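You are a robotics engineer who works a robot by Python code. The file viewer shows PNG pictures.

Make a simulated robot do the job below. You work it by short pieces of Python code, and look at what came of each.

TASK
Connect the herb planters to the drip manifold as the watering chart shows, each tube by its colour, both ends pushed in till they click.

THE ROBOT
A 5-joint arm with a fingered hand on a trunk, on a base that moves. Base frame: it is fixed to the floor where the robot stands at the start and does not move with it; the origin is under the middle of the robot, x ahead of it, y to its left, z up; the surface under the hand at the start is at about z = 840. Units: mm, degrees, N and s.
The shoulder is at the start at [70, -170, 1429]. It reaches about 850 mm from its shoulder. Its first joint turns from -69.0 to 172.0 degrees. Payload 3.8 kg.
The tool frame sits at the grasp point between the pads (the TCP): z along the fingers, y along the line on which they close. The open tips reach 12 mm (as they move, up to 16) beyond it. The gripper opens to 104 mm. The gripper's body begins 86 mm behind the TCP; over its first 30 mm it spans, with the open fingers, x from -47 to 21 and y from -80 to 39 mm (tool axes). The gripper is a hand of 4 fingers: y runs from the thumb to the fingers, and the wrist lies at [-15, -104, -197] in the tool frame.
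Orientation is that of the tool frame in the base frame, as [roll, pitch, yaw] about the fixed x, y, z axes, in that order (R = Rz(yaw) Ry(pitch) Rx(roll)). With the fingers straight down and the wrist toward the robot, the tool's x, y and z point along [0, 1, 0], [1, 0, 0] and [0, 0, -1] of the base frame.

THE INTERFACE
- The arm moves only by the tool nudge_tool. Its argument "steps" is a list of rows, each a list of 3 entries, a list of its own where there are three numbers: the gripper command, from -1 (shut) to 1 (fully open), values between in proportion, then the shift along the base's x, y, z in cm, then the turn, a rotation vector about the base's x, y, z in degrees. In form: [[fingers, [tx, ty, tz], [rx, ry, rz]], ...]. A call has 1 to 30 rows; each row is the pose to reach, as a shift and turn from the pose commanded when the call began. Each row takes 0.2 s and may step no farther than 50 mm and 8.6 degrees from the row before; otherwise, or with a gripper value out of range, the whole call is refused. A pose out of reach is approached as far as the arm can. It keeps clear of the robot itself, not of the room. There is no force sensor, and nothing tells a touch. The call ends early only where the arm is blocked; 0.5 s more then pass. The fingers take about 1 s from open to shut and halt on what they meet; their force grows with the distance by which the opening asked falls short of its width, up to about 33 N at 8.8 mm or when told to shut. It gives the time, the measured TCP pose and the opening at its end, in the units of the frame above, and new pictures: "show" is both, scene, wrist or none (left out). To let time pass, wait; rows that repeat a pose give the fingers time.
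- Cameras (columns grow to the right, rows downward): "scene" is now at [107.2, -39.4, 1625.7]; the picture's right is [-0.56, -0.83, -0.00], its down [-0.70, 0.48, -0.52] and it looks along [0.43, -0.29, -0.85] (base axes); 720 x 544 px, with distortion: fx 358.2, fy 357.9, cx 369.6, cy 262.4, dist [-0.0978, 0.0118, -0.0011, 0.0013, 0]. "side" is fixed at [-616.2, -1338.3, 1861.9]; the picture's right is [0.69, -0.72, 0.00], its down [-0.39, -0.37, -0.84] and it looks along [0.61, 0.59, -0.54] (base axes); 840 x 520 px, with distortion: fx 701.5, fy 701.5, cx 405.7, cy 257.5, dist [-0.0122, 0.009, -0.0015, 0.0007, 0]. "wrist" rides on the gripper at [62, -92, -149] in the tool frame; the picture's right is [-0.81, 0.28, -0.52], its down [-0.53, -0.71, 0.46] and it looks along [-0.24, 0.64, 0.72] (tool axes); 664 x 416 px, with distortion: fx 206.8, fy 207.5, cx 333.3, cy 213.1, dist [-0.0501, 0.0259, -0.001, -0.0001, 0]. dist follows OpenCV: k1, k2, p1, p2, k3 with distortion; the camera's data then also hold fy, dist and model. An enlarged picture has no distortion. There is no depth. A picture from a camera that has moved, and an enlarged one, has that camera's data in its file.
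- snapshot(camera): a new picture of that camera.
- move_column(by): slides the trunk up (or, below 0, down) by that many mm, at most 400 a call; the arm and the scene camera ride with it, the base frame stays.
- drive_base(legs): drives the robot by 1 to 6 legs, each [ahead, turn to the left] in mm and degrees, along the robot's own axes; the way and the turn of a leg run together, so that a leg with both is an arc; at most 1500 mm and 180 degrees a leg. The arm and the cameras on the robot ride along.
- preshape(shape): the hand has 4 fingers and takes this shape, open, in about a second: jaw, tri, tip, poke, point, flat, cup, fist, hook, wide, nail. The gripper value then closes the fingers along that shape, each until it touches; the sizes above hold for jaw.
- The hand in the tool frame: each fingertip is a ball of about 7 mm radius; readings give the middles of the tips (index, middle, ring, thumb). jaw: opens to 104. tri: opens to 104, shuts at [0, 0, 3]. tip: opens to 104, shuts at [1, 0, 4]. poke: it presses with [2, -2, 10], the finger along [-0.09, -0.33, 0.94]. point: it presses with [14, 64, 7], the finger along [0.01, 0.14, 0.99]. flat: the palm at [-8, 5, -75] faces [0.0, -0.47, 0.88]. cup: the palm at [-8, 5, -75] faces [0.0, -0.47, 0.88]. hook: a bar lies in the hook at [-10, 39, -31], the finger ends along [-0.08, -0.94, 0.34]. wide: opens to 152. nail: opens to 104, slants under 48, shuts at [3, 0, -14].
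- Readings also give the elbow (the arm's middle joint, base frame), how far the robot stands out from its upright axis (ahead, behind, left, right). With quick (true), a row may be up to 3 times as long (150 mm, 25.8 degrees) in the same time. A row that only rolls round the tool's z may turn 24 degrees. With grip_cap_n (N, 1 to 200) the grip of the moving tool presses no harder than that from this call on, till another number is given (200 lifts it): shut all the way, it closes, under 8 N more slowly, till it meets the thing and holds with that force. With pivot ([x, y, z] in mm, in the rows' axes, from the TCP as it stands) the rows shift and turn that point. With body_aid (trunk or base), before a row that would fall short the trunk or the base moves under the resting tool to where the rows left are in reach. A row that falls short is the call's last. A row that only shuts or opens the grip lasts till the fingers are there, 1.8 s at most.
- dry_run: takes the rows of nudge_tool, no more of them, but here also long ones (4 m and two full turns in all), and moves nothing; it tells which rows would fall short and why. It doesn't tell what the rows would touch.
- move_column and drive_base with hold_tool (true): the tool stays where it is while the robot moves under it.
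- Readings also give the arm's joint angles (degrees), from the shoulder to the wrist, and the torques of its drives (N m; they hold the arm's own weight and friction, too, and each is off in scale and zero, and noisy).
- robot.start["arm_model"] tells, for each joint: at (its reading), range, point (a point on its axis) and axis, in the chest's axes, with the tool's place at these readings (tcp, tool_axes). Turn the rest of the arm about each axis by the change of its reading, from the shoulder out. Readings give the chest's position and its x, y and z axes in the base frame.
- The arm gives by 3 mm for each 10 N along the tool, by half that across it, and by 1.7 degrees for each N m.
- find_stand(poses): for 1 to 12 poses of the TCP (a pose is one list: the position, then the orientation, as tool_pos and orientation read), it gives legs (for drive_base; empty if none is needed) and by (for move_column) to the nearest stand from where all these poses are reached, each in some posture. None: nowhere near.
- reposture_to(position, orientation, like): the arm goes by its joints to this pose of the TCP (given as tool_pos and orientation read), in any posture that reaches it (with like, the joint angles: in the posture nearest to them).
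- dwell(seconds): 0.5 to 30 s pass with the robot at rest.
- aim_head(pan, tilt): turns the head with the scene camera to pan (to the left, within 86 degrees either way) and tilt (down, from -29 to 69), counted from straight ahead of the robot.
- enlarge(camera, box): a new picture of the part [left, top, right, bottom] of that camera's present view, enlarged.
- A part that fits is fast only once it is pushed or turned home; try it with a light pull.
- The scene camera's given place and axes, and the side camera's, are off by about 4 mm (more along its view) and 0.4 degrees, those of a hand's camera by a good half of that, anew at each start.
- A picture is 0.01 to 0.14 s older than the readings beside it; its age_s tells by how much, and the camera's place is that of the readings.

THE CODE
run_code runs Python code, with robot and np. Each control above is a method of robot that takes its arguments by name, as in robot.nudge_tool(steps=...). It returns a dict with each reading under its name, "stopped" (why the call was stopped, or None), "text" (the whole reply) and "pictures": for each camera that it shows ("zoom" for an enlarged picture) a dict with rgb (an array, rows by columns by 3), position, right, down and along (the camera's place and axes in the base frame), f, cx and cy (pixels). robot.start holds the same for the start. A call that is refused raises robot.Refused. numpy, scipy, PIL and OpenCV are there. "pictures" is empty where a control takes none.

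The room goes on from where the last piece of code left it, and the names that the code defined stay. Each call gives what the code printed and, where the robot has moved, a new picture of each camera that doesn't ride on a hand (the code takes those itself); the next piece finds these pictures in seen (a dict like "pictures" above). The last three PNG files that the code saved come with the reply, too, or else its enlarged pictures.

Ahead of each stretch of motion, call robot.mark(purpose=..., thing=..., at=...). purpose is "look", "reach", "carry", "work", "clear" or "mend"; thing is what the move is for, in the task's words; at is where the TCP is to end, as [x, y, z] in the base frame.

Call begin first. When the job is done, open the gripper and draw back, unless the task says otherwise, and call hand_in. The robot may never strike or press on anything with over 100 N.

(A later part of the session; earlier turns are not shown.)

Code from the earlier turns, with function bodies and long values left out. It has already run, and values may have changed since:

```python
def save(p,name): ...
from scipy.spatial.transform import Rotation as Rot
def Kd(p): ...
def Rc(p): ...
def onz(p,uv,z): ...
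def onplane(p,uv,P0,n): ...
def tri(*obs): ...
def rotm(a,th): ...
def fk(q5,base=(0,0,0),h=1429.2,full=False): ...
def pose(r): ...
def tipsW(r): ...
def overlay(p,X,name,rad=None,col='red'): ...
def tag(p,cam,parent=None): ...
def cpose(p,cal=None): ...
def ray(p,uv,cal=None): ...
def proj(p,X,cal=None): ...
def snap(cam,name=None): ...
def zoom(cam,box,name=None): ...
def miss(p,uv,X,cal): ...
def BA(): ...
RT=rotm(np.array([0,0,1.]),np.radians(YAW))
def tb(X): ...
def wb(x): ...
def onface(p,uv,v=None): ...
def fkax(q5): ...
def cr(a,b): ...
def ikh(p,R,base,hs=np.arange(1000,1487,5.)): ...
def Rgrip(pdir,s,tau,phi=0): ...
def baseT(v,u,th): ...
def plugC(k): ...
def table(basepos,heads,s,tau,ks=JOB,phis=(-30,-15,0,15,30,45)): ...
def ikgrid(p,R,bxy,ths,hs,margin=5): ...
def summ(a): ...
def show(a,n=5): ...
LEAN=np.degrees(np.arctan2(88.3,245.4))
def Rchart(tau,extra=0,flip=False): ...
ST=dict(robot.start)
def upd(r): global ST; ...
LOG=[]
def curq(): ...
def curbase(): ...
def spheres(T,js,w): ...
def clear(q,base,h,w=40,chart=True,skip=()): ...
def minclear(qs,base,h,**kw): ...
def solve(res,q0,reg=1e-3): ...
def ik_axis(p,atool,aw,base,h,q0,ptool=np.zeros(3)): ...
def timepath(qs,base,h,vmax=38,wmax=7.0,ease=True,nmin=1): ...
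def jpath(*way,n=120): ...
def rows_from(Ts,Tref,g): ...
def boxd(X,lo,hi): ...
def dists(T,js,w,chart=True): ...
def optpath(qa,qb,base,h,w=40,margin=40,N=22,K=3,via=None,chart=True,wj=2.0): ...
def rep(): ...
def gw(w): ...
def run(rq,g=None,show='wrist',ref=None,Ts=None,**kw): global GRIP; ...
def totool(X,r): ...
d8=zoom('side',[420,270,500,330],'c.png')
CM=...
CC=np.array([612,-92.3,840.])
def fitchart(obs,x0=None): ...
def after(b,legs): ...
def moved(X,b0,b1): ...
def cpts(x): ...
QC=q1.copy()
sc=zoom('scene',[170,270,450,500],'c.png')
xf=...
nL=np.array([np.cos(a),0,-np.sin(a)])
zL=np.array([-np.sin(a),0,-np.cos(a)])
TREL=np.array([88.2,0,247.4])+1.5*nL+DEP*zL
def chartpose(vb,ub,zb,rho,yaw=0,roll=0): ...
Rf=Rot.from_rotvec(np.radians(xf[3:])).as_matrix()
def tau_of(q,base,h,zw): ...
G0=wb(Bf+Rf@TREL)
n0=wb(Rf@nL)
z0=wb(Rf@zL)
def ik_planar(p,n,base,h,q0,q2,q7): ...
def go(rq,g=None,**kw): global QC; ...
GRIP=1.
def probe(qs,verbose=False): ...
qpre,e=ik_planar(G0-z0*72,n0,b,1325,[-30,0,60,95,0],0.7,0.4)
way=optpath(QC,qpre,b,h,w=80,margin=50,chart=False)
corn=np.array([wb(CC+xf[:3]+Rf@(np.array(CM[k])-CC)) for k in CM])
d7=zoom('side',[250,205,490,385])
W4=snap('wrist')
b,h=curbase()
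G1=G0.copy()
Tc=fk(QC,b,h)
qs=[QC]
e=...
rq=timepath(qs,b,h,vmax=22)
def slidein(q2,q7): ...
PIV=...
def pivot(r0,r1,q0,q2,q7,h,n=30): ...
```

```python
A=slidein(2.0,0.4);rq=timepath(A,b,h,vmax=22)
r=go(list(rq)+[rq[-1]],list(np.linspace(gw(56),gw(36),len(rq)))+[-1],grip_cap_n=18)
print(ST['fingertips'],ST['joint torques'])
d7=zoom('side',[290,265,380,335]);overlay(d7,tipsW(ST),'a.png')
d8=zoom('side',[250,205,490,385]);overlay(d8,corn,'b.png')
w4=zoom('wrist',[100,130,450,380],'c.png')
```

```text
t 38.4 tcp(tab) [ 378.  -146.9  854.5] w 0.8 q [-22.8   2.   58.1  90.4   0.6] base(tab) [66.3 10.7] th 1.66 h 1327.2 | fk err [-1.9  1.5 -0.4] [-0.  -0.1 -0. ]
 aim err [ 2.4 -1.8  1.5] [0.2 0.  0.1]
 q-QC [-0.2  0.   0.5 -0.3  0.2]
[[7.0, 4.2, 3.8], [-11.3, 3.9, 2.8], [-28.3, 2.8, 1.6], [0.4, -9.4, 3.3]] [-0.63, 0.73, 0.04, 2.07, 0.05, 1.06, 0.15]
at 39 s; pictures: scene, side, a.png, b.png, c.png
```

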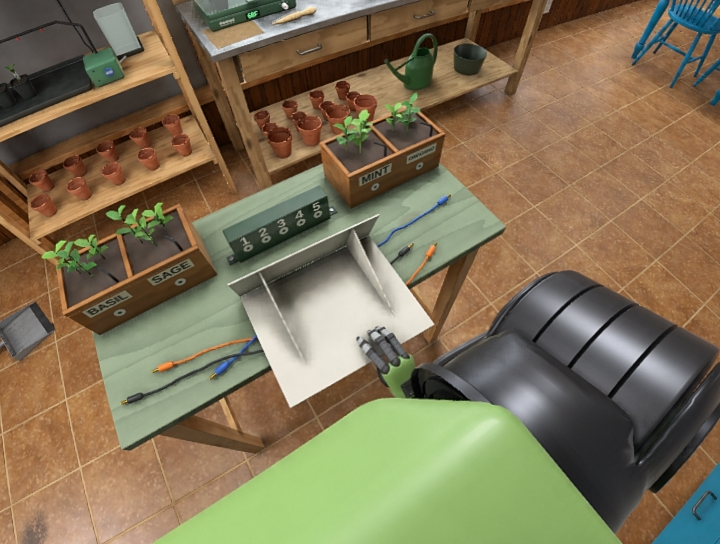

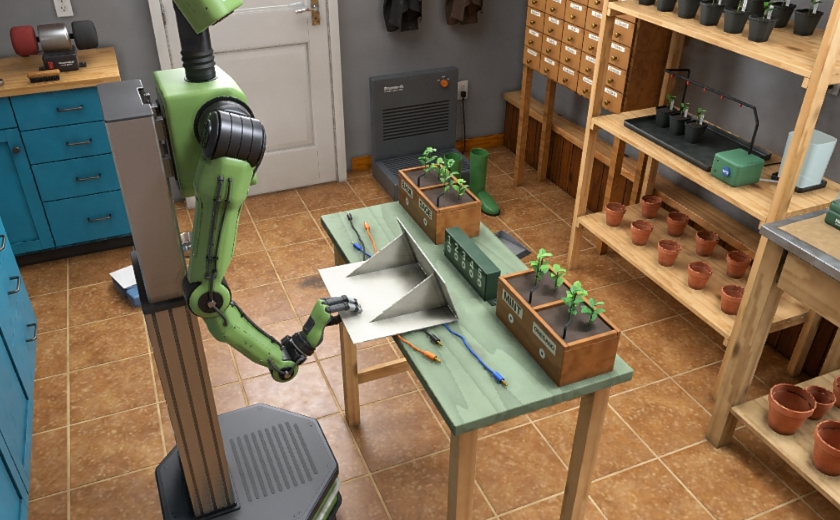

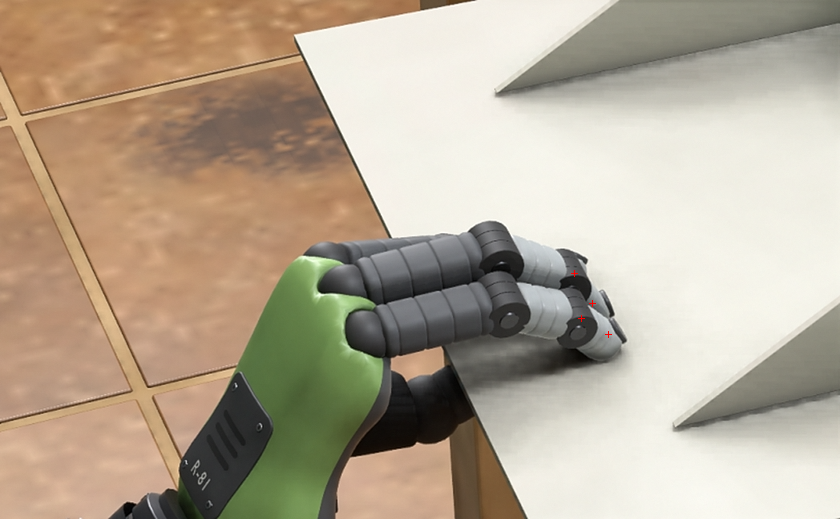

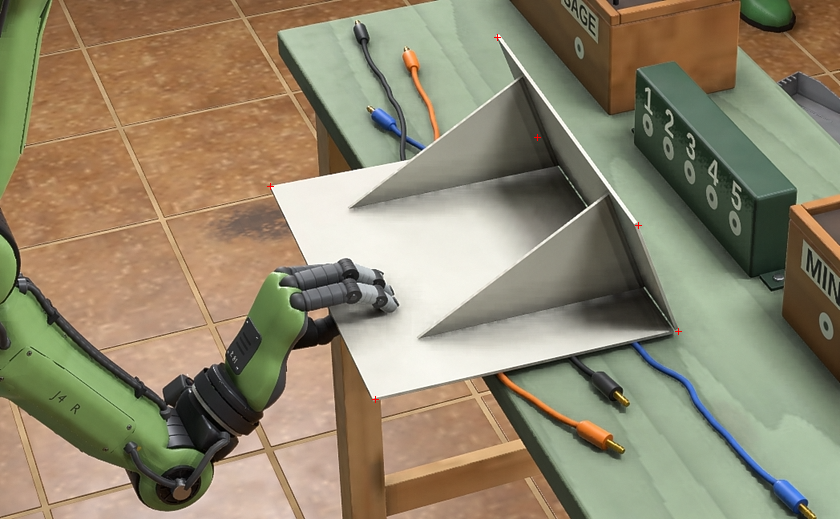

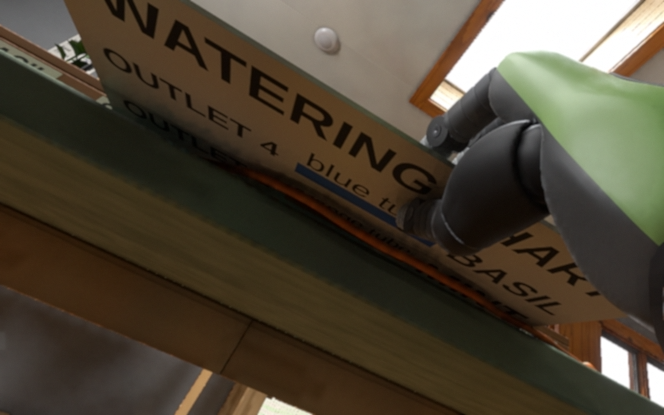

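```python
def seechart(x=None,boxS=[280,170,500,370]):
    global d8,w4,sc
    d8=zoom('side',boxS,'a.png');w4=snap('wrist','b.png');sc=zoom('scene',[200,170,460,420],'c.png')
b,h=curbase()
B=pivot(108.5,80,QC,2.0,0.4,h);rq=timepath(B,b,h,vmax=11,wmax=2.8);print(len(rq))
robot.mark(purpose='mend',thing='watering chart',at=chartpose(546,-143,840,0)[0].round().tolist())
r=go(rq);print(ST['fingertips'],ST['joint torques'])
seechart()
```

```text
12
t 41.4 tcp(tab) [ 364.5 -137.6  951. ] w 0.1 q [-52.    2.1 119.4  30.    0.7] base(tab) [66.1 10.8] th 1.66 h 1327.2 | fk err [0.2 1.3 0.9] [-0.1 -0.1  0.1]
 aim err [-0.8 -0.8  0.2] [ 0.2 -0.2  0. ]
 q-QC [-0.1  0.1  0.   0.3  0.3]
[[5.8, 2.8, 4.3], [-9.7, 2.9, 2.9], [-28.4, 0.9, -0.6], [1.5, -9.5, 1.6]] [-4.5, 0.37, 0.13, 3.96, 0.05, 1.47, 0.16]
at 43 s; pictures: scene, side, a.png, b.png, c.png
```

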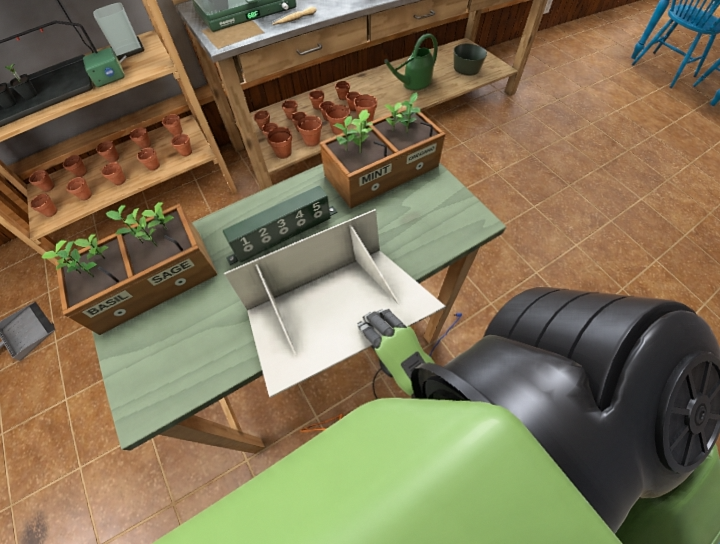

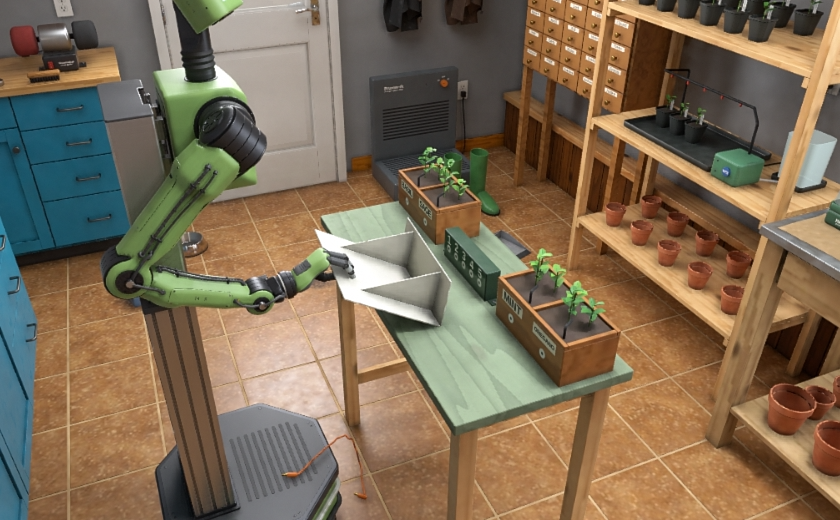

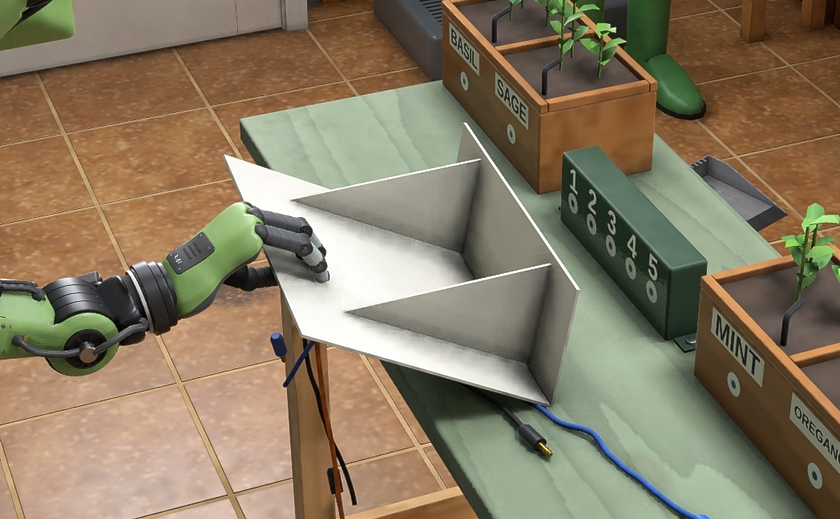

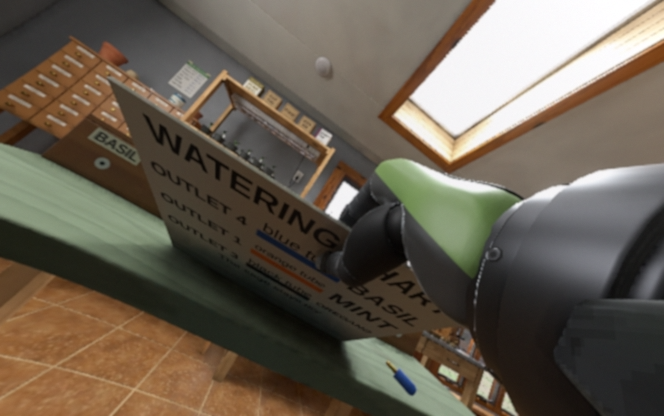

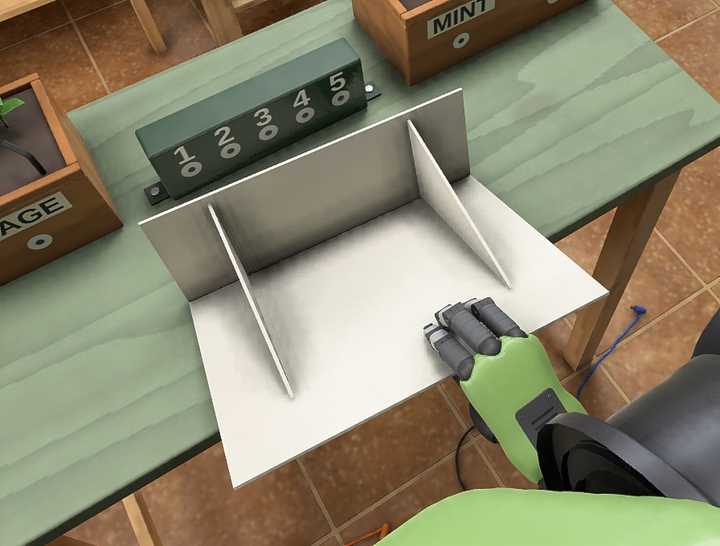

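```python
D5=snap('side')
d9=zoom('side',[220,380,440,520],'a.png')
sc2=zoom('scene',[260,290,500,470],'b.png')
d8=zoom('side',[280,170,500,370],'c.png')
```

```text
at 44 s; pictures: a.png, b.png, c.png
```

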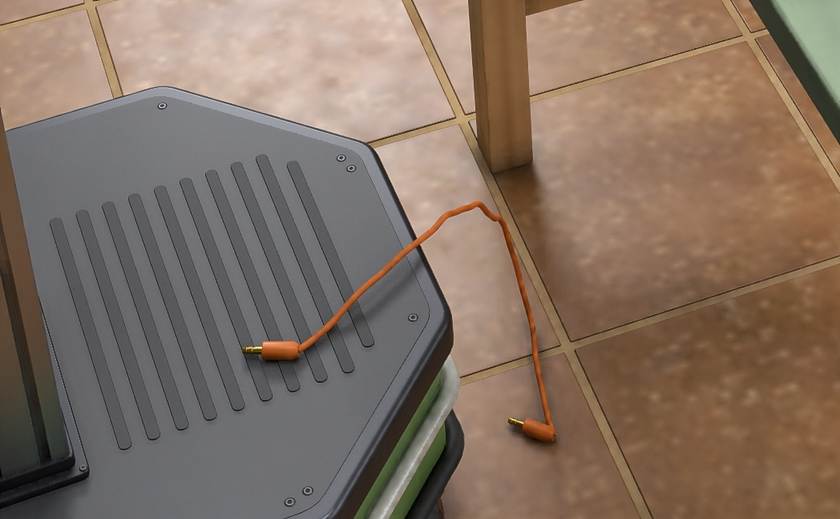

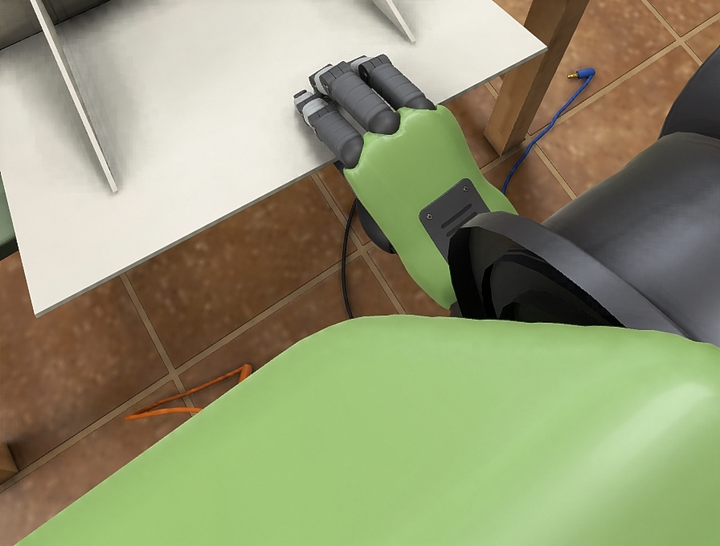

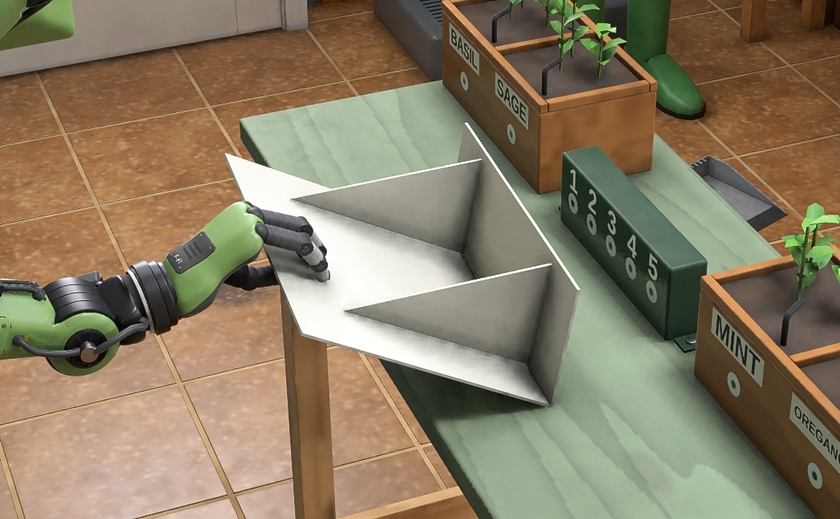

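```python
x1=fitchart([('TL',d8,(225,153)),('TR',d8,(303,336)),('BR',d8,(550,405)),('KR',d8,(579,290)),('KL',d8,(466,122)),('KL',sc,(139,222)),('KR',sc,(462,89)),('TL',sc,(234,487)),('TR',sc,(609,292))],xf)
r=upd(robot.move_column(by=157,hold_tool=True));rep();print(r['text'])
seechart()
```

```text
shift [-45.1 -37.8  62.3] rot(v,u,z) [ -2.9 -79.9  -4. ] rms 1.18
  TL [341.5  47.8 973. ]
  TR [ 316.1 -270.7  970.9]
  BL [566.9  30.5 843. ]
  BR [ 541.6 -288.4  841.4]
  KR [ 562.8 -290.6  962.9]
  KL [588.1  28.2 964.5]
t 45.1 tcp(tab) [ 364.7 -138.   952.3] w 0.1 q [-49.    2.1 111.4  35.    0.7] base(tab) [65.9  9. ] th 1.66 h 1361.2 | fk err [-1.6 -1.3 -0.5] [-0.  0.  0.]
time_s: 45.1
tool_pos: [279.4, -272.0, 952.3]
orientation: [119.6, 0.7, 69.8]
width: 0.1
shape: jaw
fingertips: [[5.0, 3.6, 3.9], [-11.2, 2.7, 1.6], [-28.1, 1.5, 0.1], [-0.2, -9.4, 3.1]]
joint angles: [-49.0, 2.1, 0.0, 111.4, 0.0, 35.0, 0.7]
joint torques: [-4.06, 1.13, -0.16, 4.23, 0.1, 1.28, 0.19]
elbow: [-156.9, -125.8, 1117.4]
out of reach, approached as far as the arm can: row 1
trunk travel left (down, up): [-814.0, 126.0]
robot x, y, heading: [66.1, -16.1, -21.7]
stands out: [309.0, 272.0, 309.0, 309.0]
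chest position: [64.0, -18.0, 1361.2]
chest axes: [[0.9282, -0.372, 0.0001], [0.372, 0.9282, 0.0], [-0.0001, 0.0, 1.0]]
head pan, tilt: [-34.2, 58.4]
at 45 s; pictures: scene, side, a.png, b.png, c.png
```

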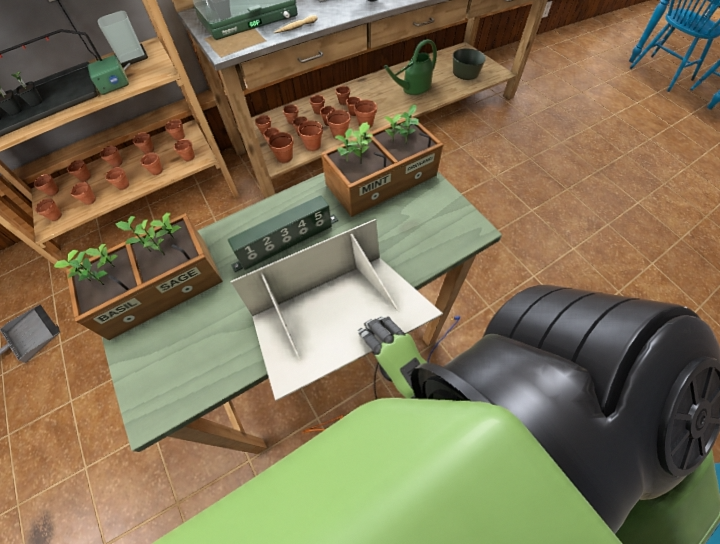

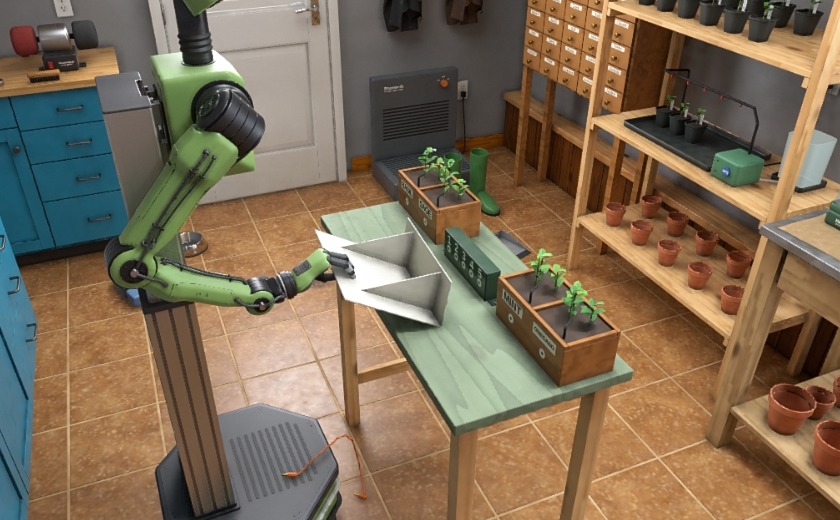

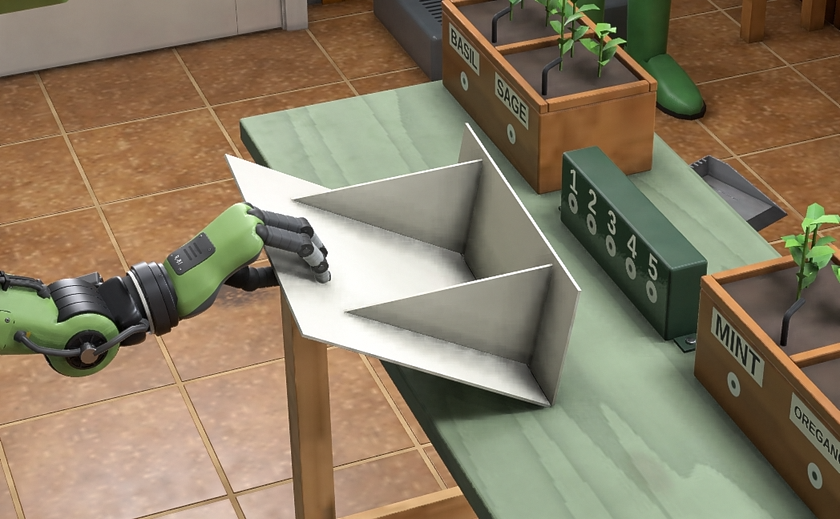

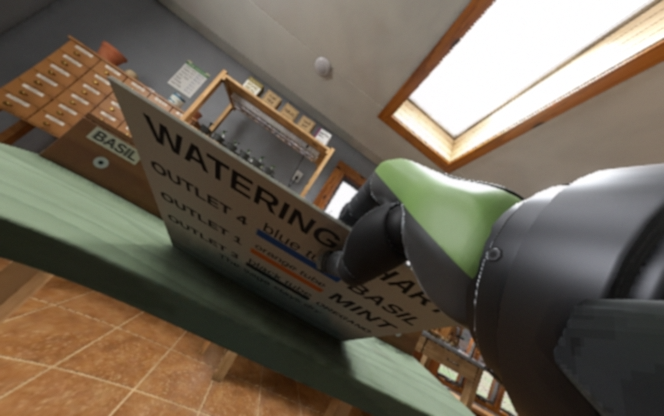

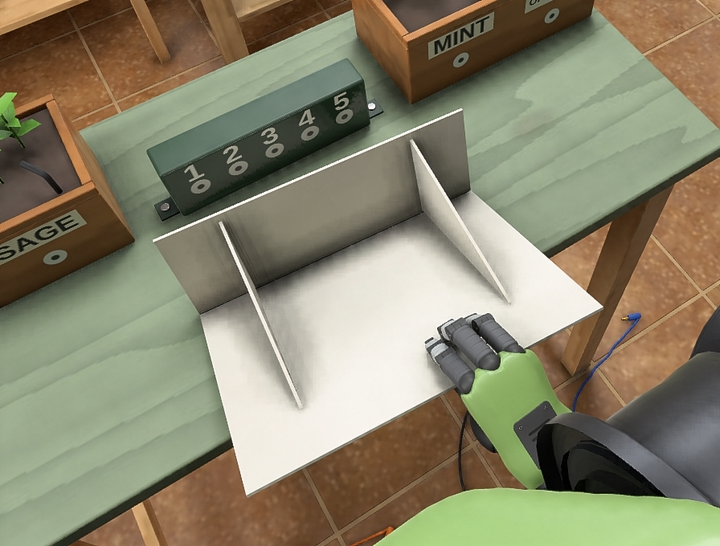

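```python
b,h=curbase()
PIV=np.array([(595.6,847.5,108.5),(555,840.5,80),(552,840.5,60),(545,840.5,35),(536,840.5,15),(534,840.5,0)])
for hh in (h,1380,1395):
    B=np.array(pivot(80,0,curq(),2.0,0.4,hh)[1:]);print(hh,B.min(0),B.max(0))
r=upd(robot.move_column(by=32,hold_tool=True));rep();print(r['text'])
```

```text
miss 55.172413793103445 4.111595331159287
miss 52.41379310344827 12.112957550348401
miss 49.6551724137931 18.930198383518146
miss 46.89655172413793 24.230968373803677
miss 44.137931034482754 27.500676716189403
miss 41.37931034482759 27.991411889411324
miss 38.62068965517241 25.035725910807148
miss 35.86206896551724 18.85167869077431
miss 33.103448275862064 10.626747671083498
miss 30.34482758620689 1.0184467405876865
miss 11.034482758620683 2.171760220295438
miss 8.275862068965509 5.2068528490718675
miss 5.5172413793103345 7.505039753670863
miss 2.7586206896551744 8.983999186027987
miss 0.0 9.534144478350033
1361.2 [ -50.6    2.   100.6 -114.     0.4] [ 32.4   2.1 143.   28.2   0.7]
miss 49.6551724137931 4.543255418270242
miss 46.89655172413793 9.717960290993457
miss 44.137931034482754 12.998597258217057
miss 41.37931034482759 13.87076825054266
miss 38.62068965517241 11.89893182956633
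miss 35.86206896551724 7.086004642687494
1380 [ -49.3    2.    99.2 -113.6    0.4] [ 31.6   2.1 143.   31.    0.7]
miss 44.137931034482754 1.2633368583736018
miss 41.37931034482759 2.35872953773955
miss 38.62068965517241 0.9403767780249824
1395 [ -48.2    2.    98.1 -111.1    0.4] [ 30.2   2.1 143.   33.3   0.7]
t 47.7 tcp(tab) [ 364.9 -140.1  952. ] w 0.1 q [-47.7   2.2 108.1  37.    0.8] base(tab) [66.8  9.1] th 1.66 h 1375.3 | fk err [-0.5 -0.4  0.4] [-0.  -0.1 -0.1]
time_s: 47.7
tool_pos: [278.8, -274.0, 952.0]
orientation: [119.7, 0.7, 70.0]
width: 0.1
shape: jaw
fingertips: [[4.1, 3.8, 3.8], [-11.2, 2.7, 1.6], [-28.1, 1.5, 0.1], [-0.3, -8.7, 2.9]]
joint angles: [-47.7, 2.2, 0.0, 108.1, 0.0, 37.0, 0.8]
joint torques: [-3.74, 0.17, 0.2, 3.97, 0.08, 1.4, 0.21]
elbow: [-152.6, -126.0, 1122.4]
out of reach, approached as far as the arm can: row 1
trunk travel left (down, up): [-827.0, 113.0]
robot x, y, heading: [66.1, -16.1, -21.7]
stands out: [309.0, 272.0, 309.0, 309.0]
chest position: [64.9, -18.3, 1375.3]
chest axes: [[0.9282, -0.372, 0.0], [0.372, 0.9282, 0.0001], [0.0, -0.0001, 1.0]]
head pan, tilt: [-34.2, 58.4]
at 48 s; pictures: scene, side
```

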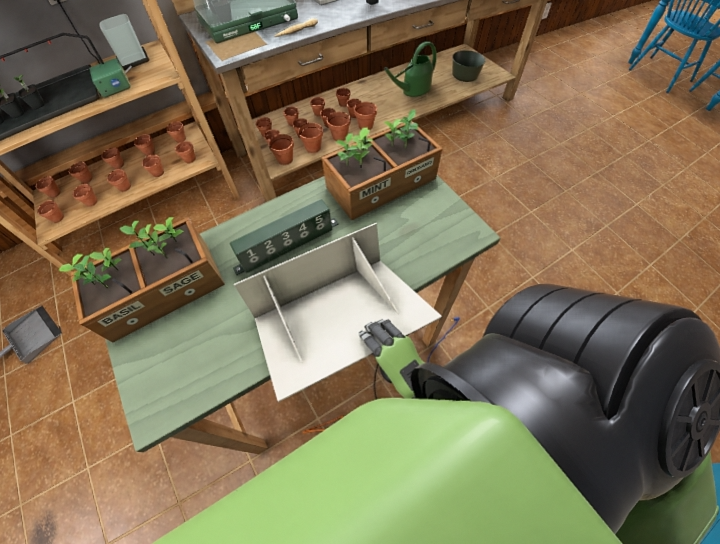

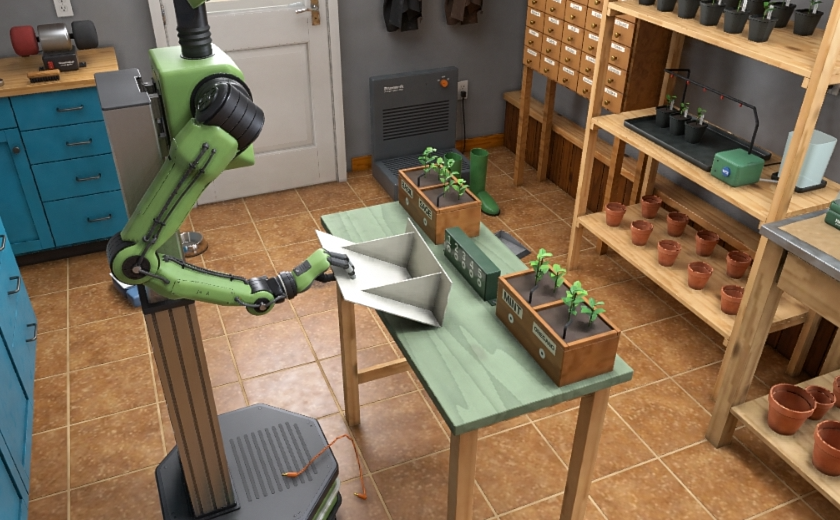

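```python
b,h=curbase()
Tcmd=fk(QC,b,1327.2);print(tb(Tcmd[:3,3]),tb(pose(ST)[:3,3]))
q0,e=ik_planar(Tcmd[:3,3],Tcmd[:3,1],b,h,curq(),2.1,0.6)
B=pivot(80,63,q0,2.0,0.4,h);rq=timepath(B,b,h,vmax=11,wmax=2.8);print(len(rq),rq[-1])
r=run(rq,ref=Tcmd);QC=rq[-1];hC=h;print(curq()-QC,ST['fingertips'])
r=upd(robot.move_column(by=40,hold_tool=True));rep();print(r['text'])
seechart()
```

```text
[ 365.4 -138.2  950.8] [ 364.9 -140.1  952. ]
8 [-47.6   2.  133.4  -5.7   0.4]
t 49.0 tcp(tab) [ 388.1 -136.2  988.1] w 0.1 q [-49.7   2.  126.6   8.8   0.7] base(tab) [66.7  9.5] th 1.66 h 1375.4 | fk err [-0.9 -0.7  0.2] [-0.1  0.   0. ]
 aim err [-12.2   6.4 -13.7] [-1.5 -5.4  0.1]
[-2.1  0.  -6.8 14.5  0.3] [[4.1, 3.8, 3.8], [-11.2, 2.7, 1.6], [-28.0, 1.1, -0.3], [-0.3, -8.7, 2.9]]
t 50.2 tcp(tab) [ 386.9 -139.   987.4] w 0.1 q [-47.6   2.2 119.5  14.    0.9] base(tab) [66.1 10.8] th 1.66 h 1406.2 | fk err [0.7 1.4 0.8] [-0.1  0.1 -0.1]
time_s: 50.2
tool_pos: [299.4, -281.7, 987.4]
orientation: [131.0, 0.5, 69.8]
width: 0.1
shape: jaw
fingertips: [[4.1, 3.8, 3.8], [-11.2, 2.7, 1.6], [-28.0, 1.1, -0.3], [-0.3, -8.7, 2.9]]
joint angles: [-47.6, 2.2, 0.0, 119.5, 0.0, 14.0, 0.9]
joint torques: [-3.5, 0.03, -0.14, 4.39, 0.07, 1.25, 0.13]
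elbow: [-151.8, -127.9, 1154.9]
out of reach, approached as far as the arm can: row 1
trunk travel left (down, up): [-859.0, 81.0]
robot x, y, heading: [66.1, -16.1, -21.7]
stands out: [334.0, 272.0, 309.0, 309.0]
chest position: [64.9, -16.4, 1406.2]
chest axes: [[0.9282, -0.372, 0.0001], [0.372, 0.9282, 0.0002], [-0.0001, -0.0001, 1.0]]
head pan, tilt: [-34.2, 58.4]
at 50 s; pictures: scene, side, a.png, b.png, c.png
```

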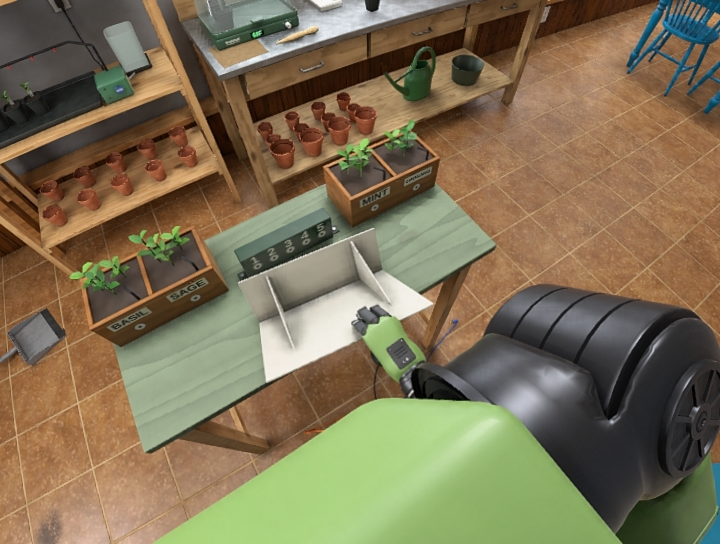

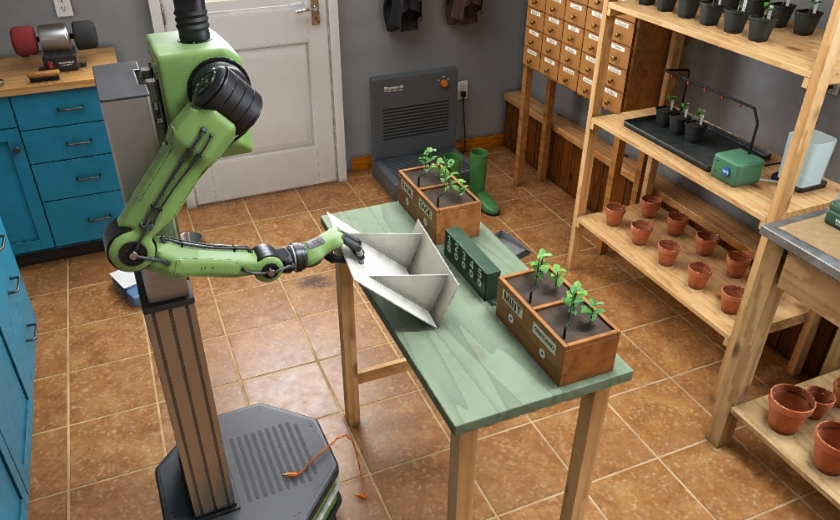

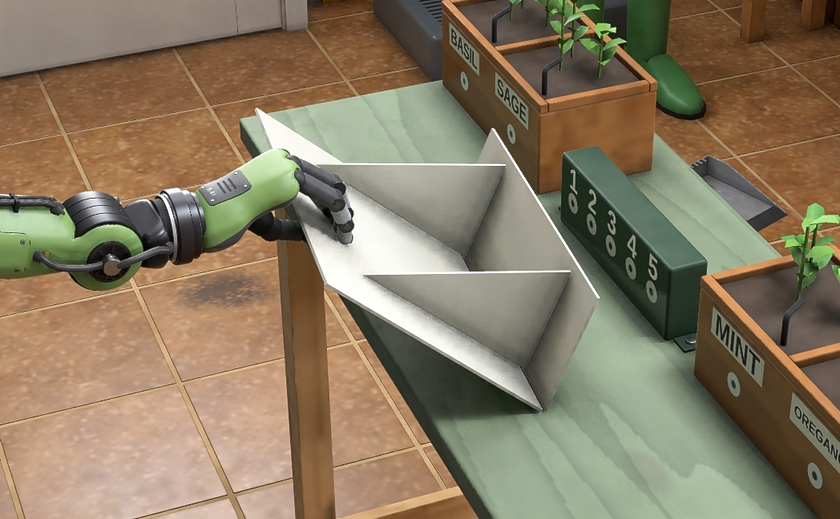

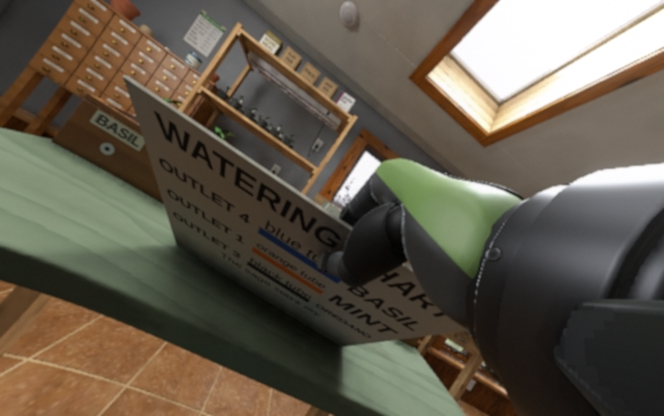

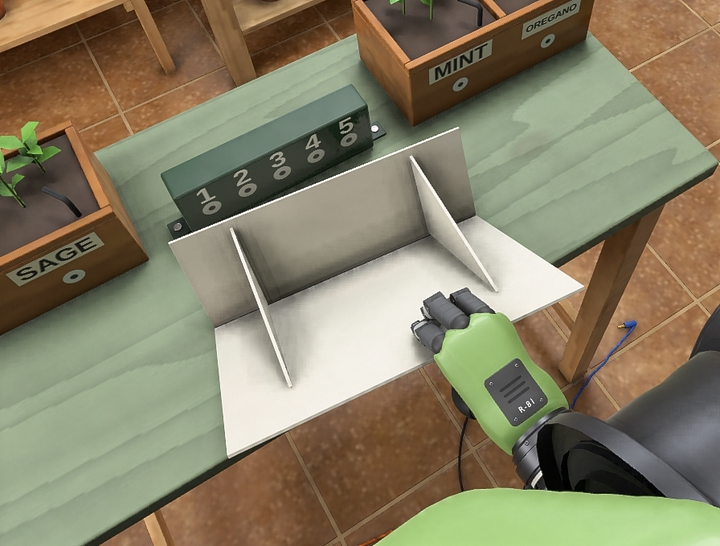

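```python
print(LOG[-2])
x2=fitchart([('TL',d8,(257,108)),('TR',d8,(327,286)),('BR',d8,(541,410)),('KR',d8,(599,297)),('KL',d8,(493,128)),('KL',sc,(169,243)),('KR',sc,(459,127)),('TL',sc,(228,457)),('TR',sc,(584,287))],x1)
def cmdtips():
    d=robot.dry_run(steps=[[GRIP,[0,0,0],[0,0,0]]]);return d
d=cmdtips();print(d['text']);print(tipsW(ST))
```

```text
{'stopped': None, 'time_s': 49.0, 'tool_pos': [301.6, -279.7, 988.1], 'orientation': [131.3, 0.5, 69.6], 'width': 0.1, 'shape': 'jaw', 'fingertips': [[4.1, 3.8, 3.8], [-11.2, 2.7, 1.6], [-28.0, 1.1, -0.3], [-0.3, -8.7, 2.9]], 'joint angles': [-49.7, 2.0, 0.0, 126.6, 0.0, 8.8, 0.7], 'joint torques': [-3.07, 1.04, -0.06, 4.3, 0.07, 1.47, 0.2], 'elbow': [-163.3, -121.0, 1133.9], 'out of reach, approached as far as the arm can': "row 6 (row 6: the arm can't take that pose from this posture; short by 10.0 mm and 3.0 degrees)", "joints allow a turn about the tool's z of": [0.0, 0.0], 'trunk travel left (down, up)': [-827.0, 113.0], 'robot x, y, heading': [66.1, -16.1, -21.7], 'stands out': [334.0, 272.0, 309.0, 309.0], 'chest position': [65.0, -17.9, 1375.4], 'chest axes': [[0.9282, -0.372, -0.0001], [0.372, 0.9282, -0.0002], [0.0001, 0.0001, 1.0]], 'head pan, tilt': [-34.2, 58.4]}
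shift [-37.  -44.4  57.7] rot(v,u,z) [ -3.9 -67.7  -5.7] rms 1.62
  TL [ 375.7   46.9 1016.2]
  TR [ 339.4 -270.5 1016. ]
  BL [568.2  24.9 841.5]
  BR [ 532.  -293.   841.8]
  KR [ 578.2 -298.   956.1]
  KL [614.3  19.7 955.8]
every row is in reach
fingertips at the last pose, as now bent (base frame): [[307.0, -280.0, 988.0], [300.0, -293.0, 989.0], [291.0, -308.0, 989.0], [296.0, -280.0, 980.0]]
[[ 305.8 -279.7  987.7]
 [ 298.3 -293.2  988.5]
 [ 290.2 -308.1  988.7]
 [ 296.  -280.8  978.9]]
at 50 s; pictures: scene, side
```

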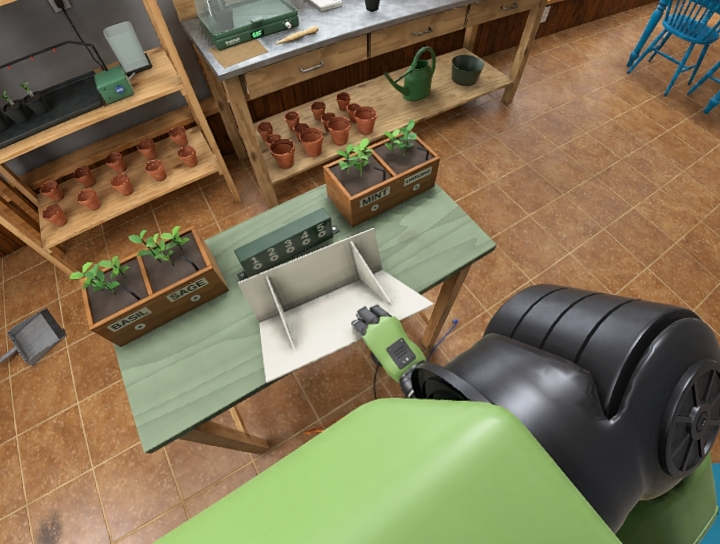

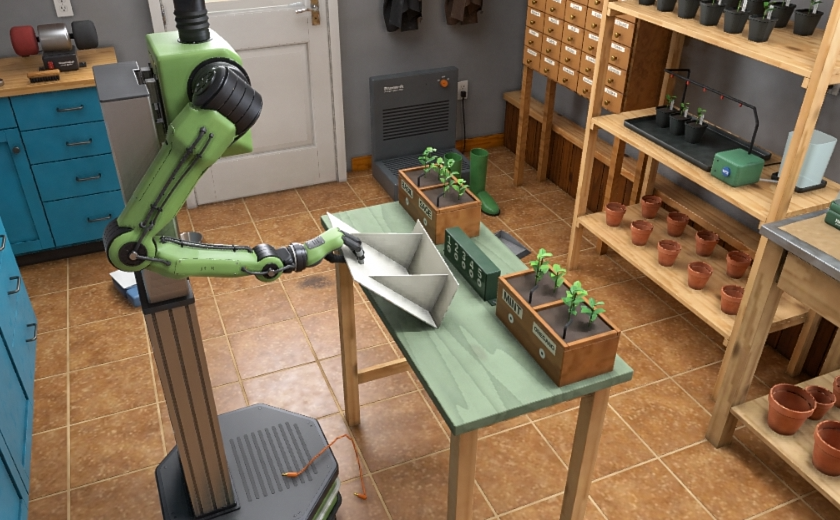

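```python
def jac(q,b,h):
    T=fk(q,b,h);J=np.zeros((6,5))
    for i in range(5):
        d=np.zeros(5);d[i]=1e-3;T2=fk(q+d,b,h)
        J[:3,i]=(T2[:3,3]-T[:3,3])/1e-3;J[3:,i]=np.degrees(Rot.from_matrix(T2[:3,:3]@T[:3,:3].T).as_rotvec())/1e-3
    return J
def nullv(q,b,h):
    U,S,Vt=np.linalg.svd(jac(q,b,h));n=U[:,5];return n/np.linalg.norm(n[3:])
def ok(rows): return 'every row is in reach' in robot.dry_run(steps=rows)['text']
b,h=curbase();n=nullv(curq(),b,h);print(np.round(n,4).tolist())
for d in np.arange(-2,2.01,.2):
    t=robot.dry_run(steps=[[GRIP,[0,0,0],(n[3:]*d).tolist()]])['text'].split('\n')[0];print(round(d,1),t[:130])
```

```text
[0.2008, 0.4617, -0.0262, -0.2208, 0.0836, 0.9717]
-2.0 every row is in reach
-1.8 every row is in reach
-1.6 every row is in reach
-1.4 every row is in reach
-1.2 every row is in reach
-1.0 every row is in reach
-0.8 every row is in reach
-0.6 every row is in reach
-0.4 every row is in reach
-0.2 every row is in reach
-0.0 every row is in reach
0.2 every row is in reach
0.4 every row is in reach
0.6 every row is in reach
0.8 every row is in reach
1.0 every row is in reach
1.2 every row is in reach
1.4 every row is in reach
1.6 every row is in reach
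1.8 every row is in reach
2.0 every row is in reach
at 50 s; pictures: scene, side
```

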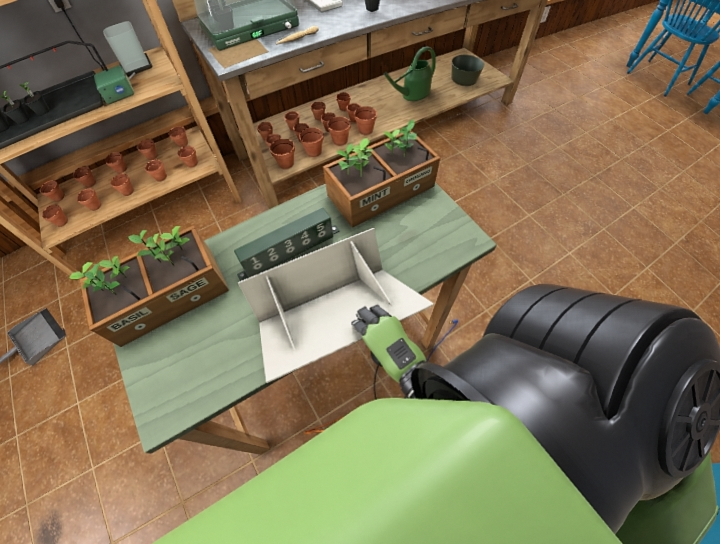

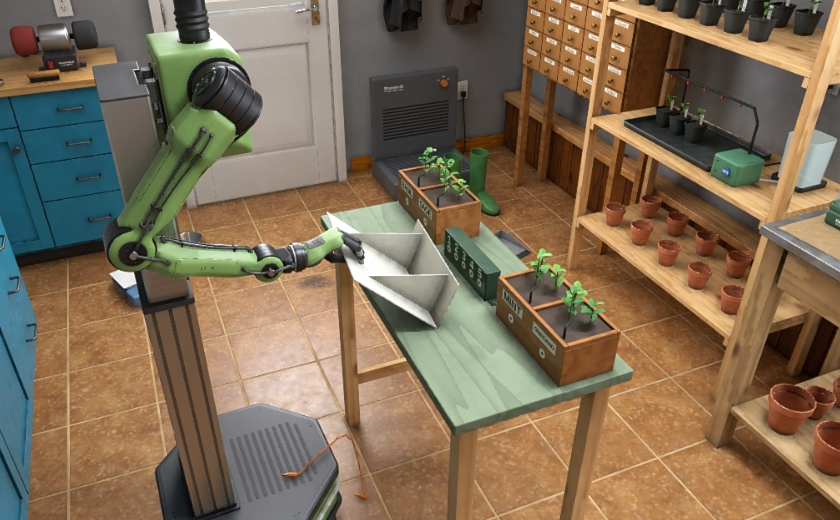

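```python
def run(rq,g=None,show='none',ref=None,Ts=None,check=True,**kw):
    global GRIP
    b,h=curbase()
    if Ts is None:Ts=[fk(q,b,h) for q in rq]
    if g is None:g=GRIP
    g=np.broadcast_to(g,len(Ts))
    rows=rows_from(Ts,ref,g)
    if check:
        d=robot.dry_run(steps=rows)
        if 'every row is in reach' not in d['text']:
            print(d['text']);raise RuntimeError('short')
    GRIP=float(g[-1])
    r=upd(robot.nudge_tool(steps=rows,show=show,**kw));rep()
    return r
def go(rq,g=None,**kw):
    global QC
    b,h=curbase();r=run(rq,g,ref=fk(QC,b,h),**kw)
    bad=[k for k in r if 'out of reach' in k]
    if bad or r['stopped']:
        print('!!',[r[k] for k in bad],r['stopped']);QC=curq()
    else: QC=np.array(rq[-1],float)
    print('  q-QC',curq()-QC,'lag(tab)',tb(fk(curq(),b,h)[:3,3]-fk(QC,b,h)[:3,3]));return r
QC=curq();b,h=curbase()
Tc=fk(QC,b,h);Rx=Rot.from_rotvec(np.radians(x2[3:])).as_matrix()
print('n in tool',(Tc[:3,:3].T@wb(Rx@nL)).round(3).tolist(),'z in tool',(Tc[:3,:3].T@wb(Rx@zL)).round(3).tolist())
B2=CC+x2[:3]+Rx@(np.array([550.6,-92.3,840])-CC);print('foot',B2,'tcp in chart',Rx.T@(tb(Tc[:3,3])-B2),TREL)
rho0=np.degrees(np.arcsin(tb(Tc[:3,1])[2]))+LEAN;print(rho0, tb(chartpose(552,-130,840.5,rho0)[0]),tb(Tc[:3,3]))
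PIV=np.array([(553,840.5,70),(553,840.5,45),(546,840.5,25),(541,840,10),(540,840,0)])
B=pivot(rho0,0,QC,2.0,-3.5,h,n=40);rq=timepath(B,b,h,vmax=13,wmax=3.2);print(len(rq),np.max(B,0),np.min(B,0),probe(rq))
T=fk(rq[-1],b,h);print(tb(T[:3,3]),tb(T[:3,:3].T).round(3).tolist())
```

```text
n in tool [-0.12, 0.993, 0.01] z in tool [-0.119, -0.024, 0.993]
foot [ 552.  -134.1  840.9] tcp in chart [ 74.4 -22.  207.1] [ 75.4   0.  207.4]
68.67690209337196 [ 386.2 -130.   986.1] [ 387.  -137.4  988.2]
24 [ 30.1   2.2 141.1  14.    0.9] [ -47.6    2.    95.6 -108.3   -3.5] ok
[ 615.4 -148.9 1047.4] [[-0.07, 0.996, -0.049], [0.94, 0.049, -0.338], [-0.335, -0.069, -0.94]]
at 50 s; pictures: scene, side
```

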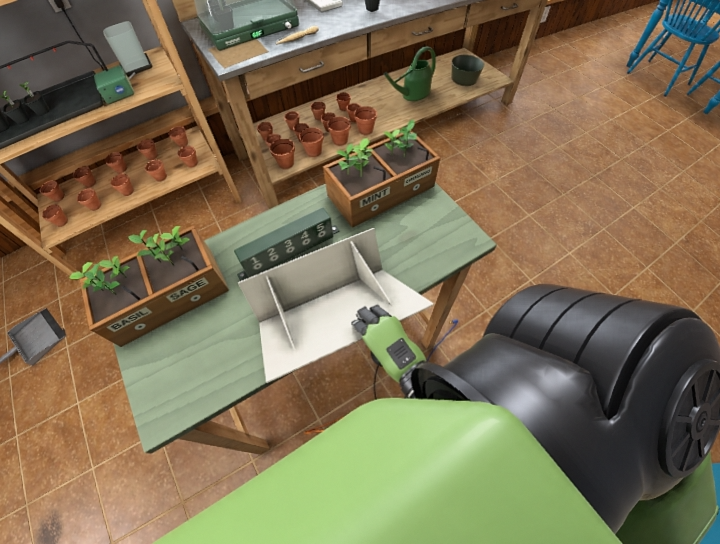

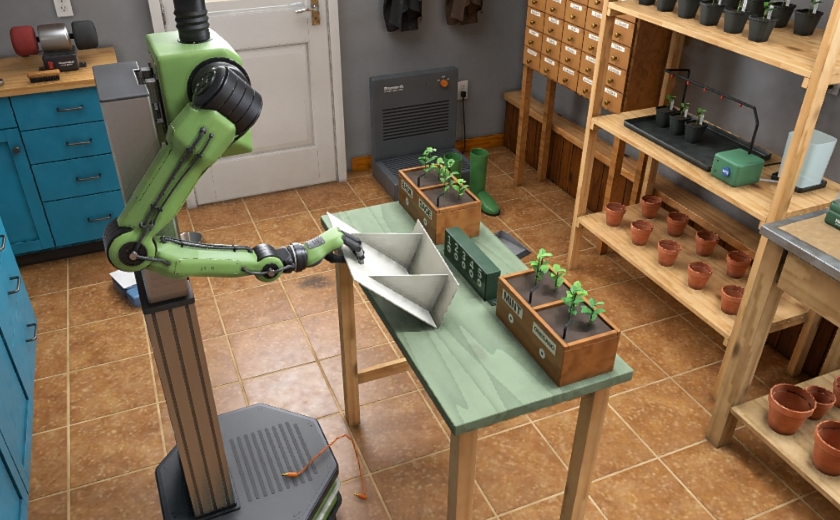

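```python
B=pivot(rho0,0,QC,1.6,-7.5,h,n=40);rq=timepath(B,b,h,vmax=13,wmax=3.2);print(len(rq))
r=go(rq);print(ST['fingertips'],ST['joint torques'])
d8=zoom('side',[360,140,520,340],'a.png');w4=snap('wrist','b.png');sc=zoom('scene',[170,130,430,380],'c.png')
```

```text
24
t 55.5 tcp(tab) [ 616.7 -148.4 1046. ] w 0.1 q [  30.2    1.6   95.5 -108.2   -7.7] base(tab) [66.4 10.9] th 1.66 h 1406.1 | fk err [-0.2  0.9  1.8] [-0.  -0.1 -0.1]
  q-QC [ 0.2  0.  -0.2 -0.1 -0.2] lag(tab) [ 0.5 -0.1  0.5]
[[7.0, 3.9, 4.8], [-11.3, 2.6, 3.3], [-27.2, 2.4, -0.4], [-0.5, -9.5, 2.3]] [11.72, 0.21, -0.25, 3.81, 0.07, 0.54, 0.13]
at 55 s; pictures: scene, side, a.png, b.png, c.png
```

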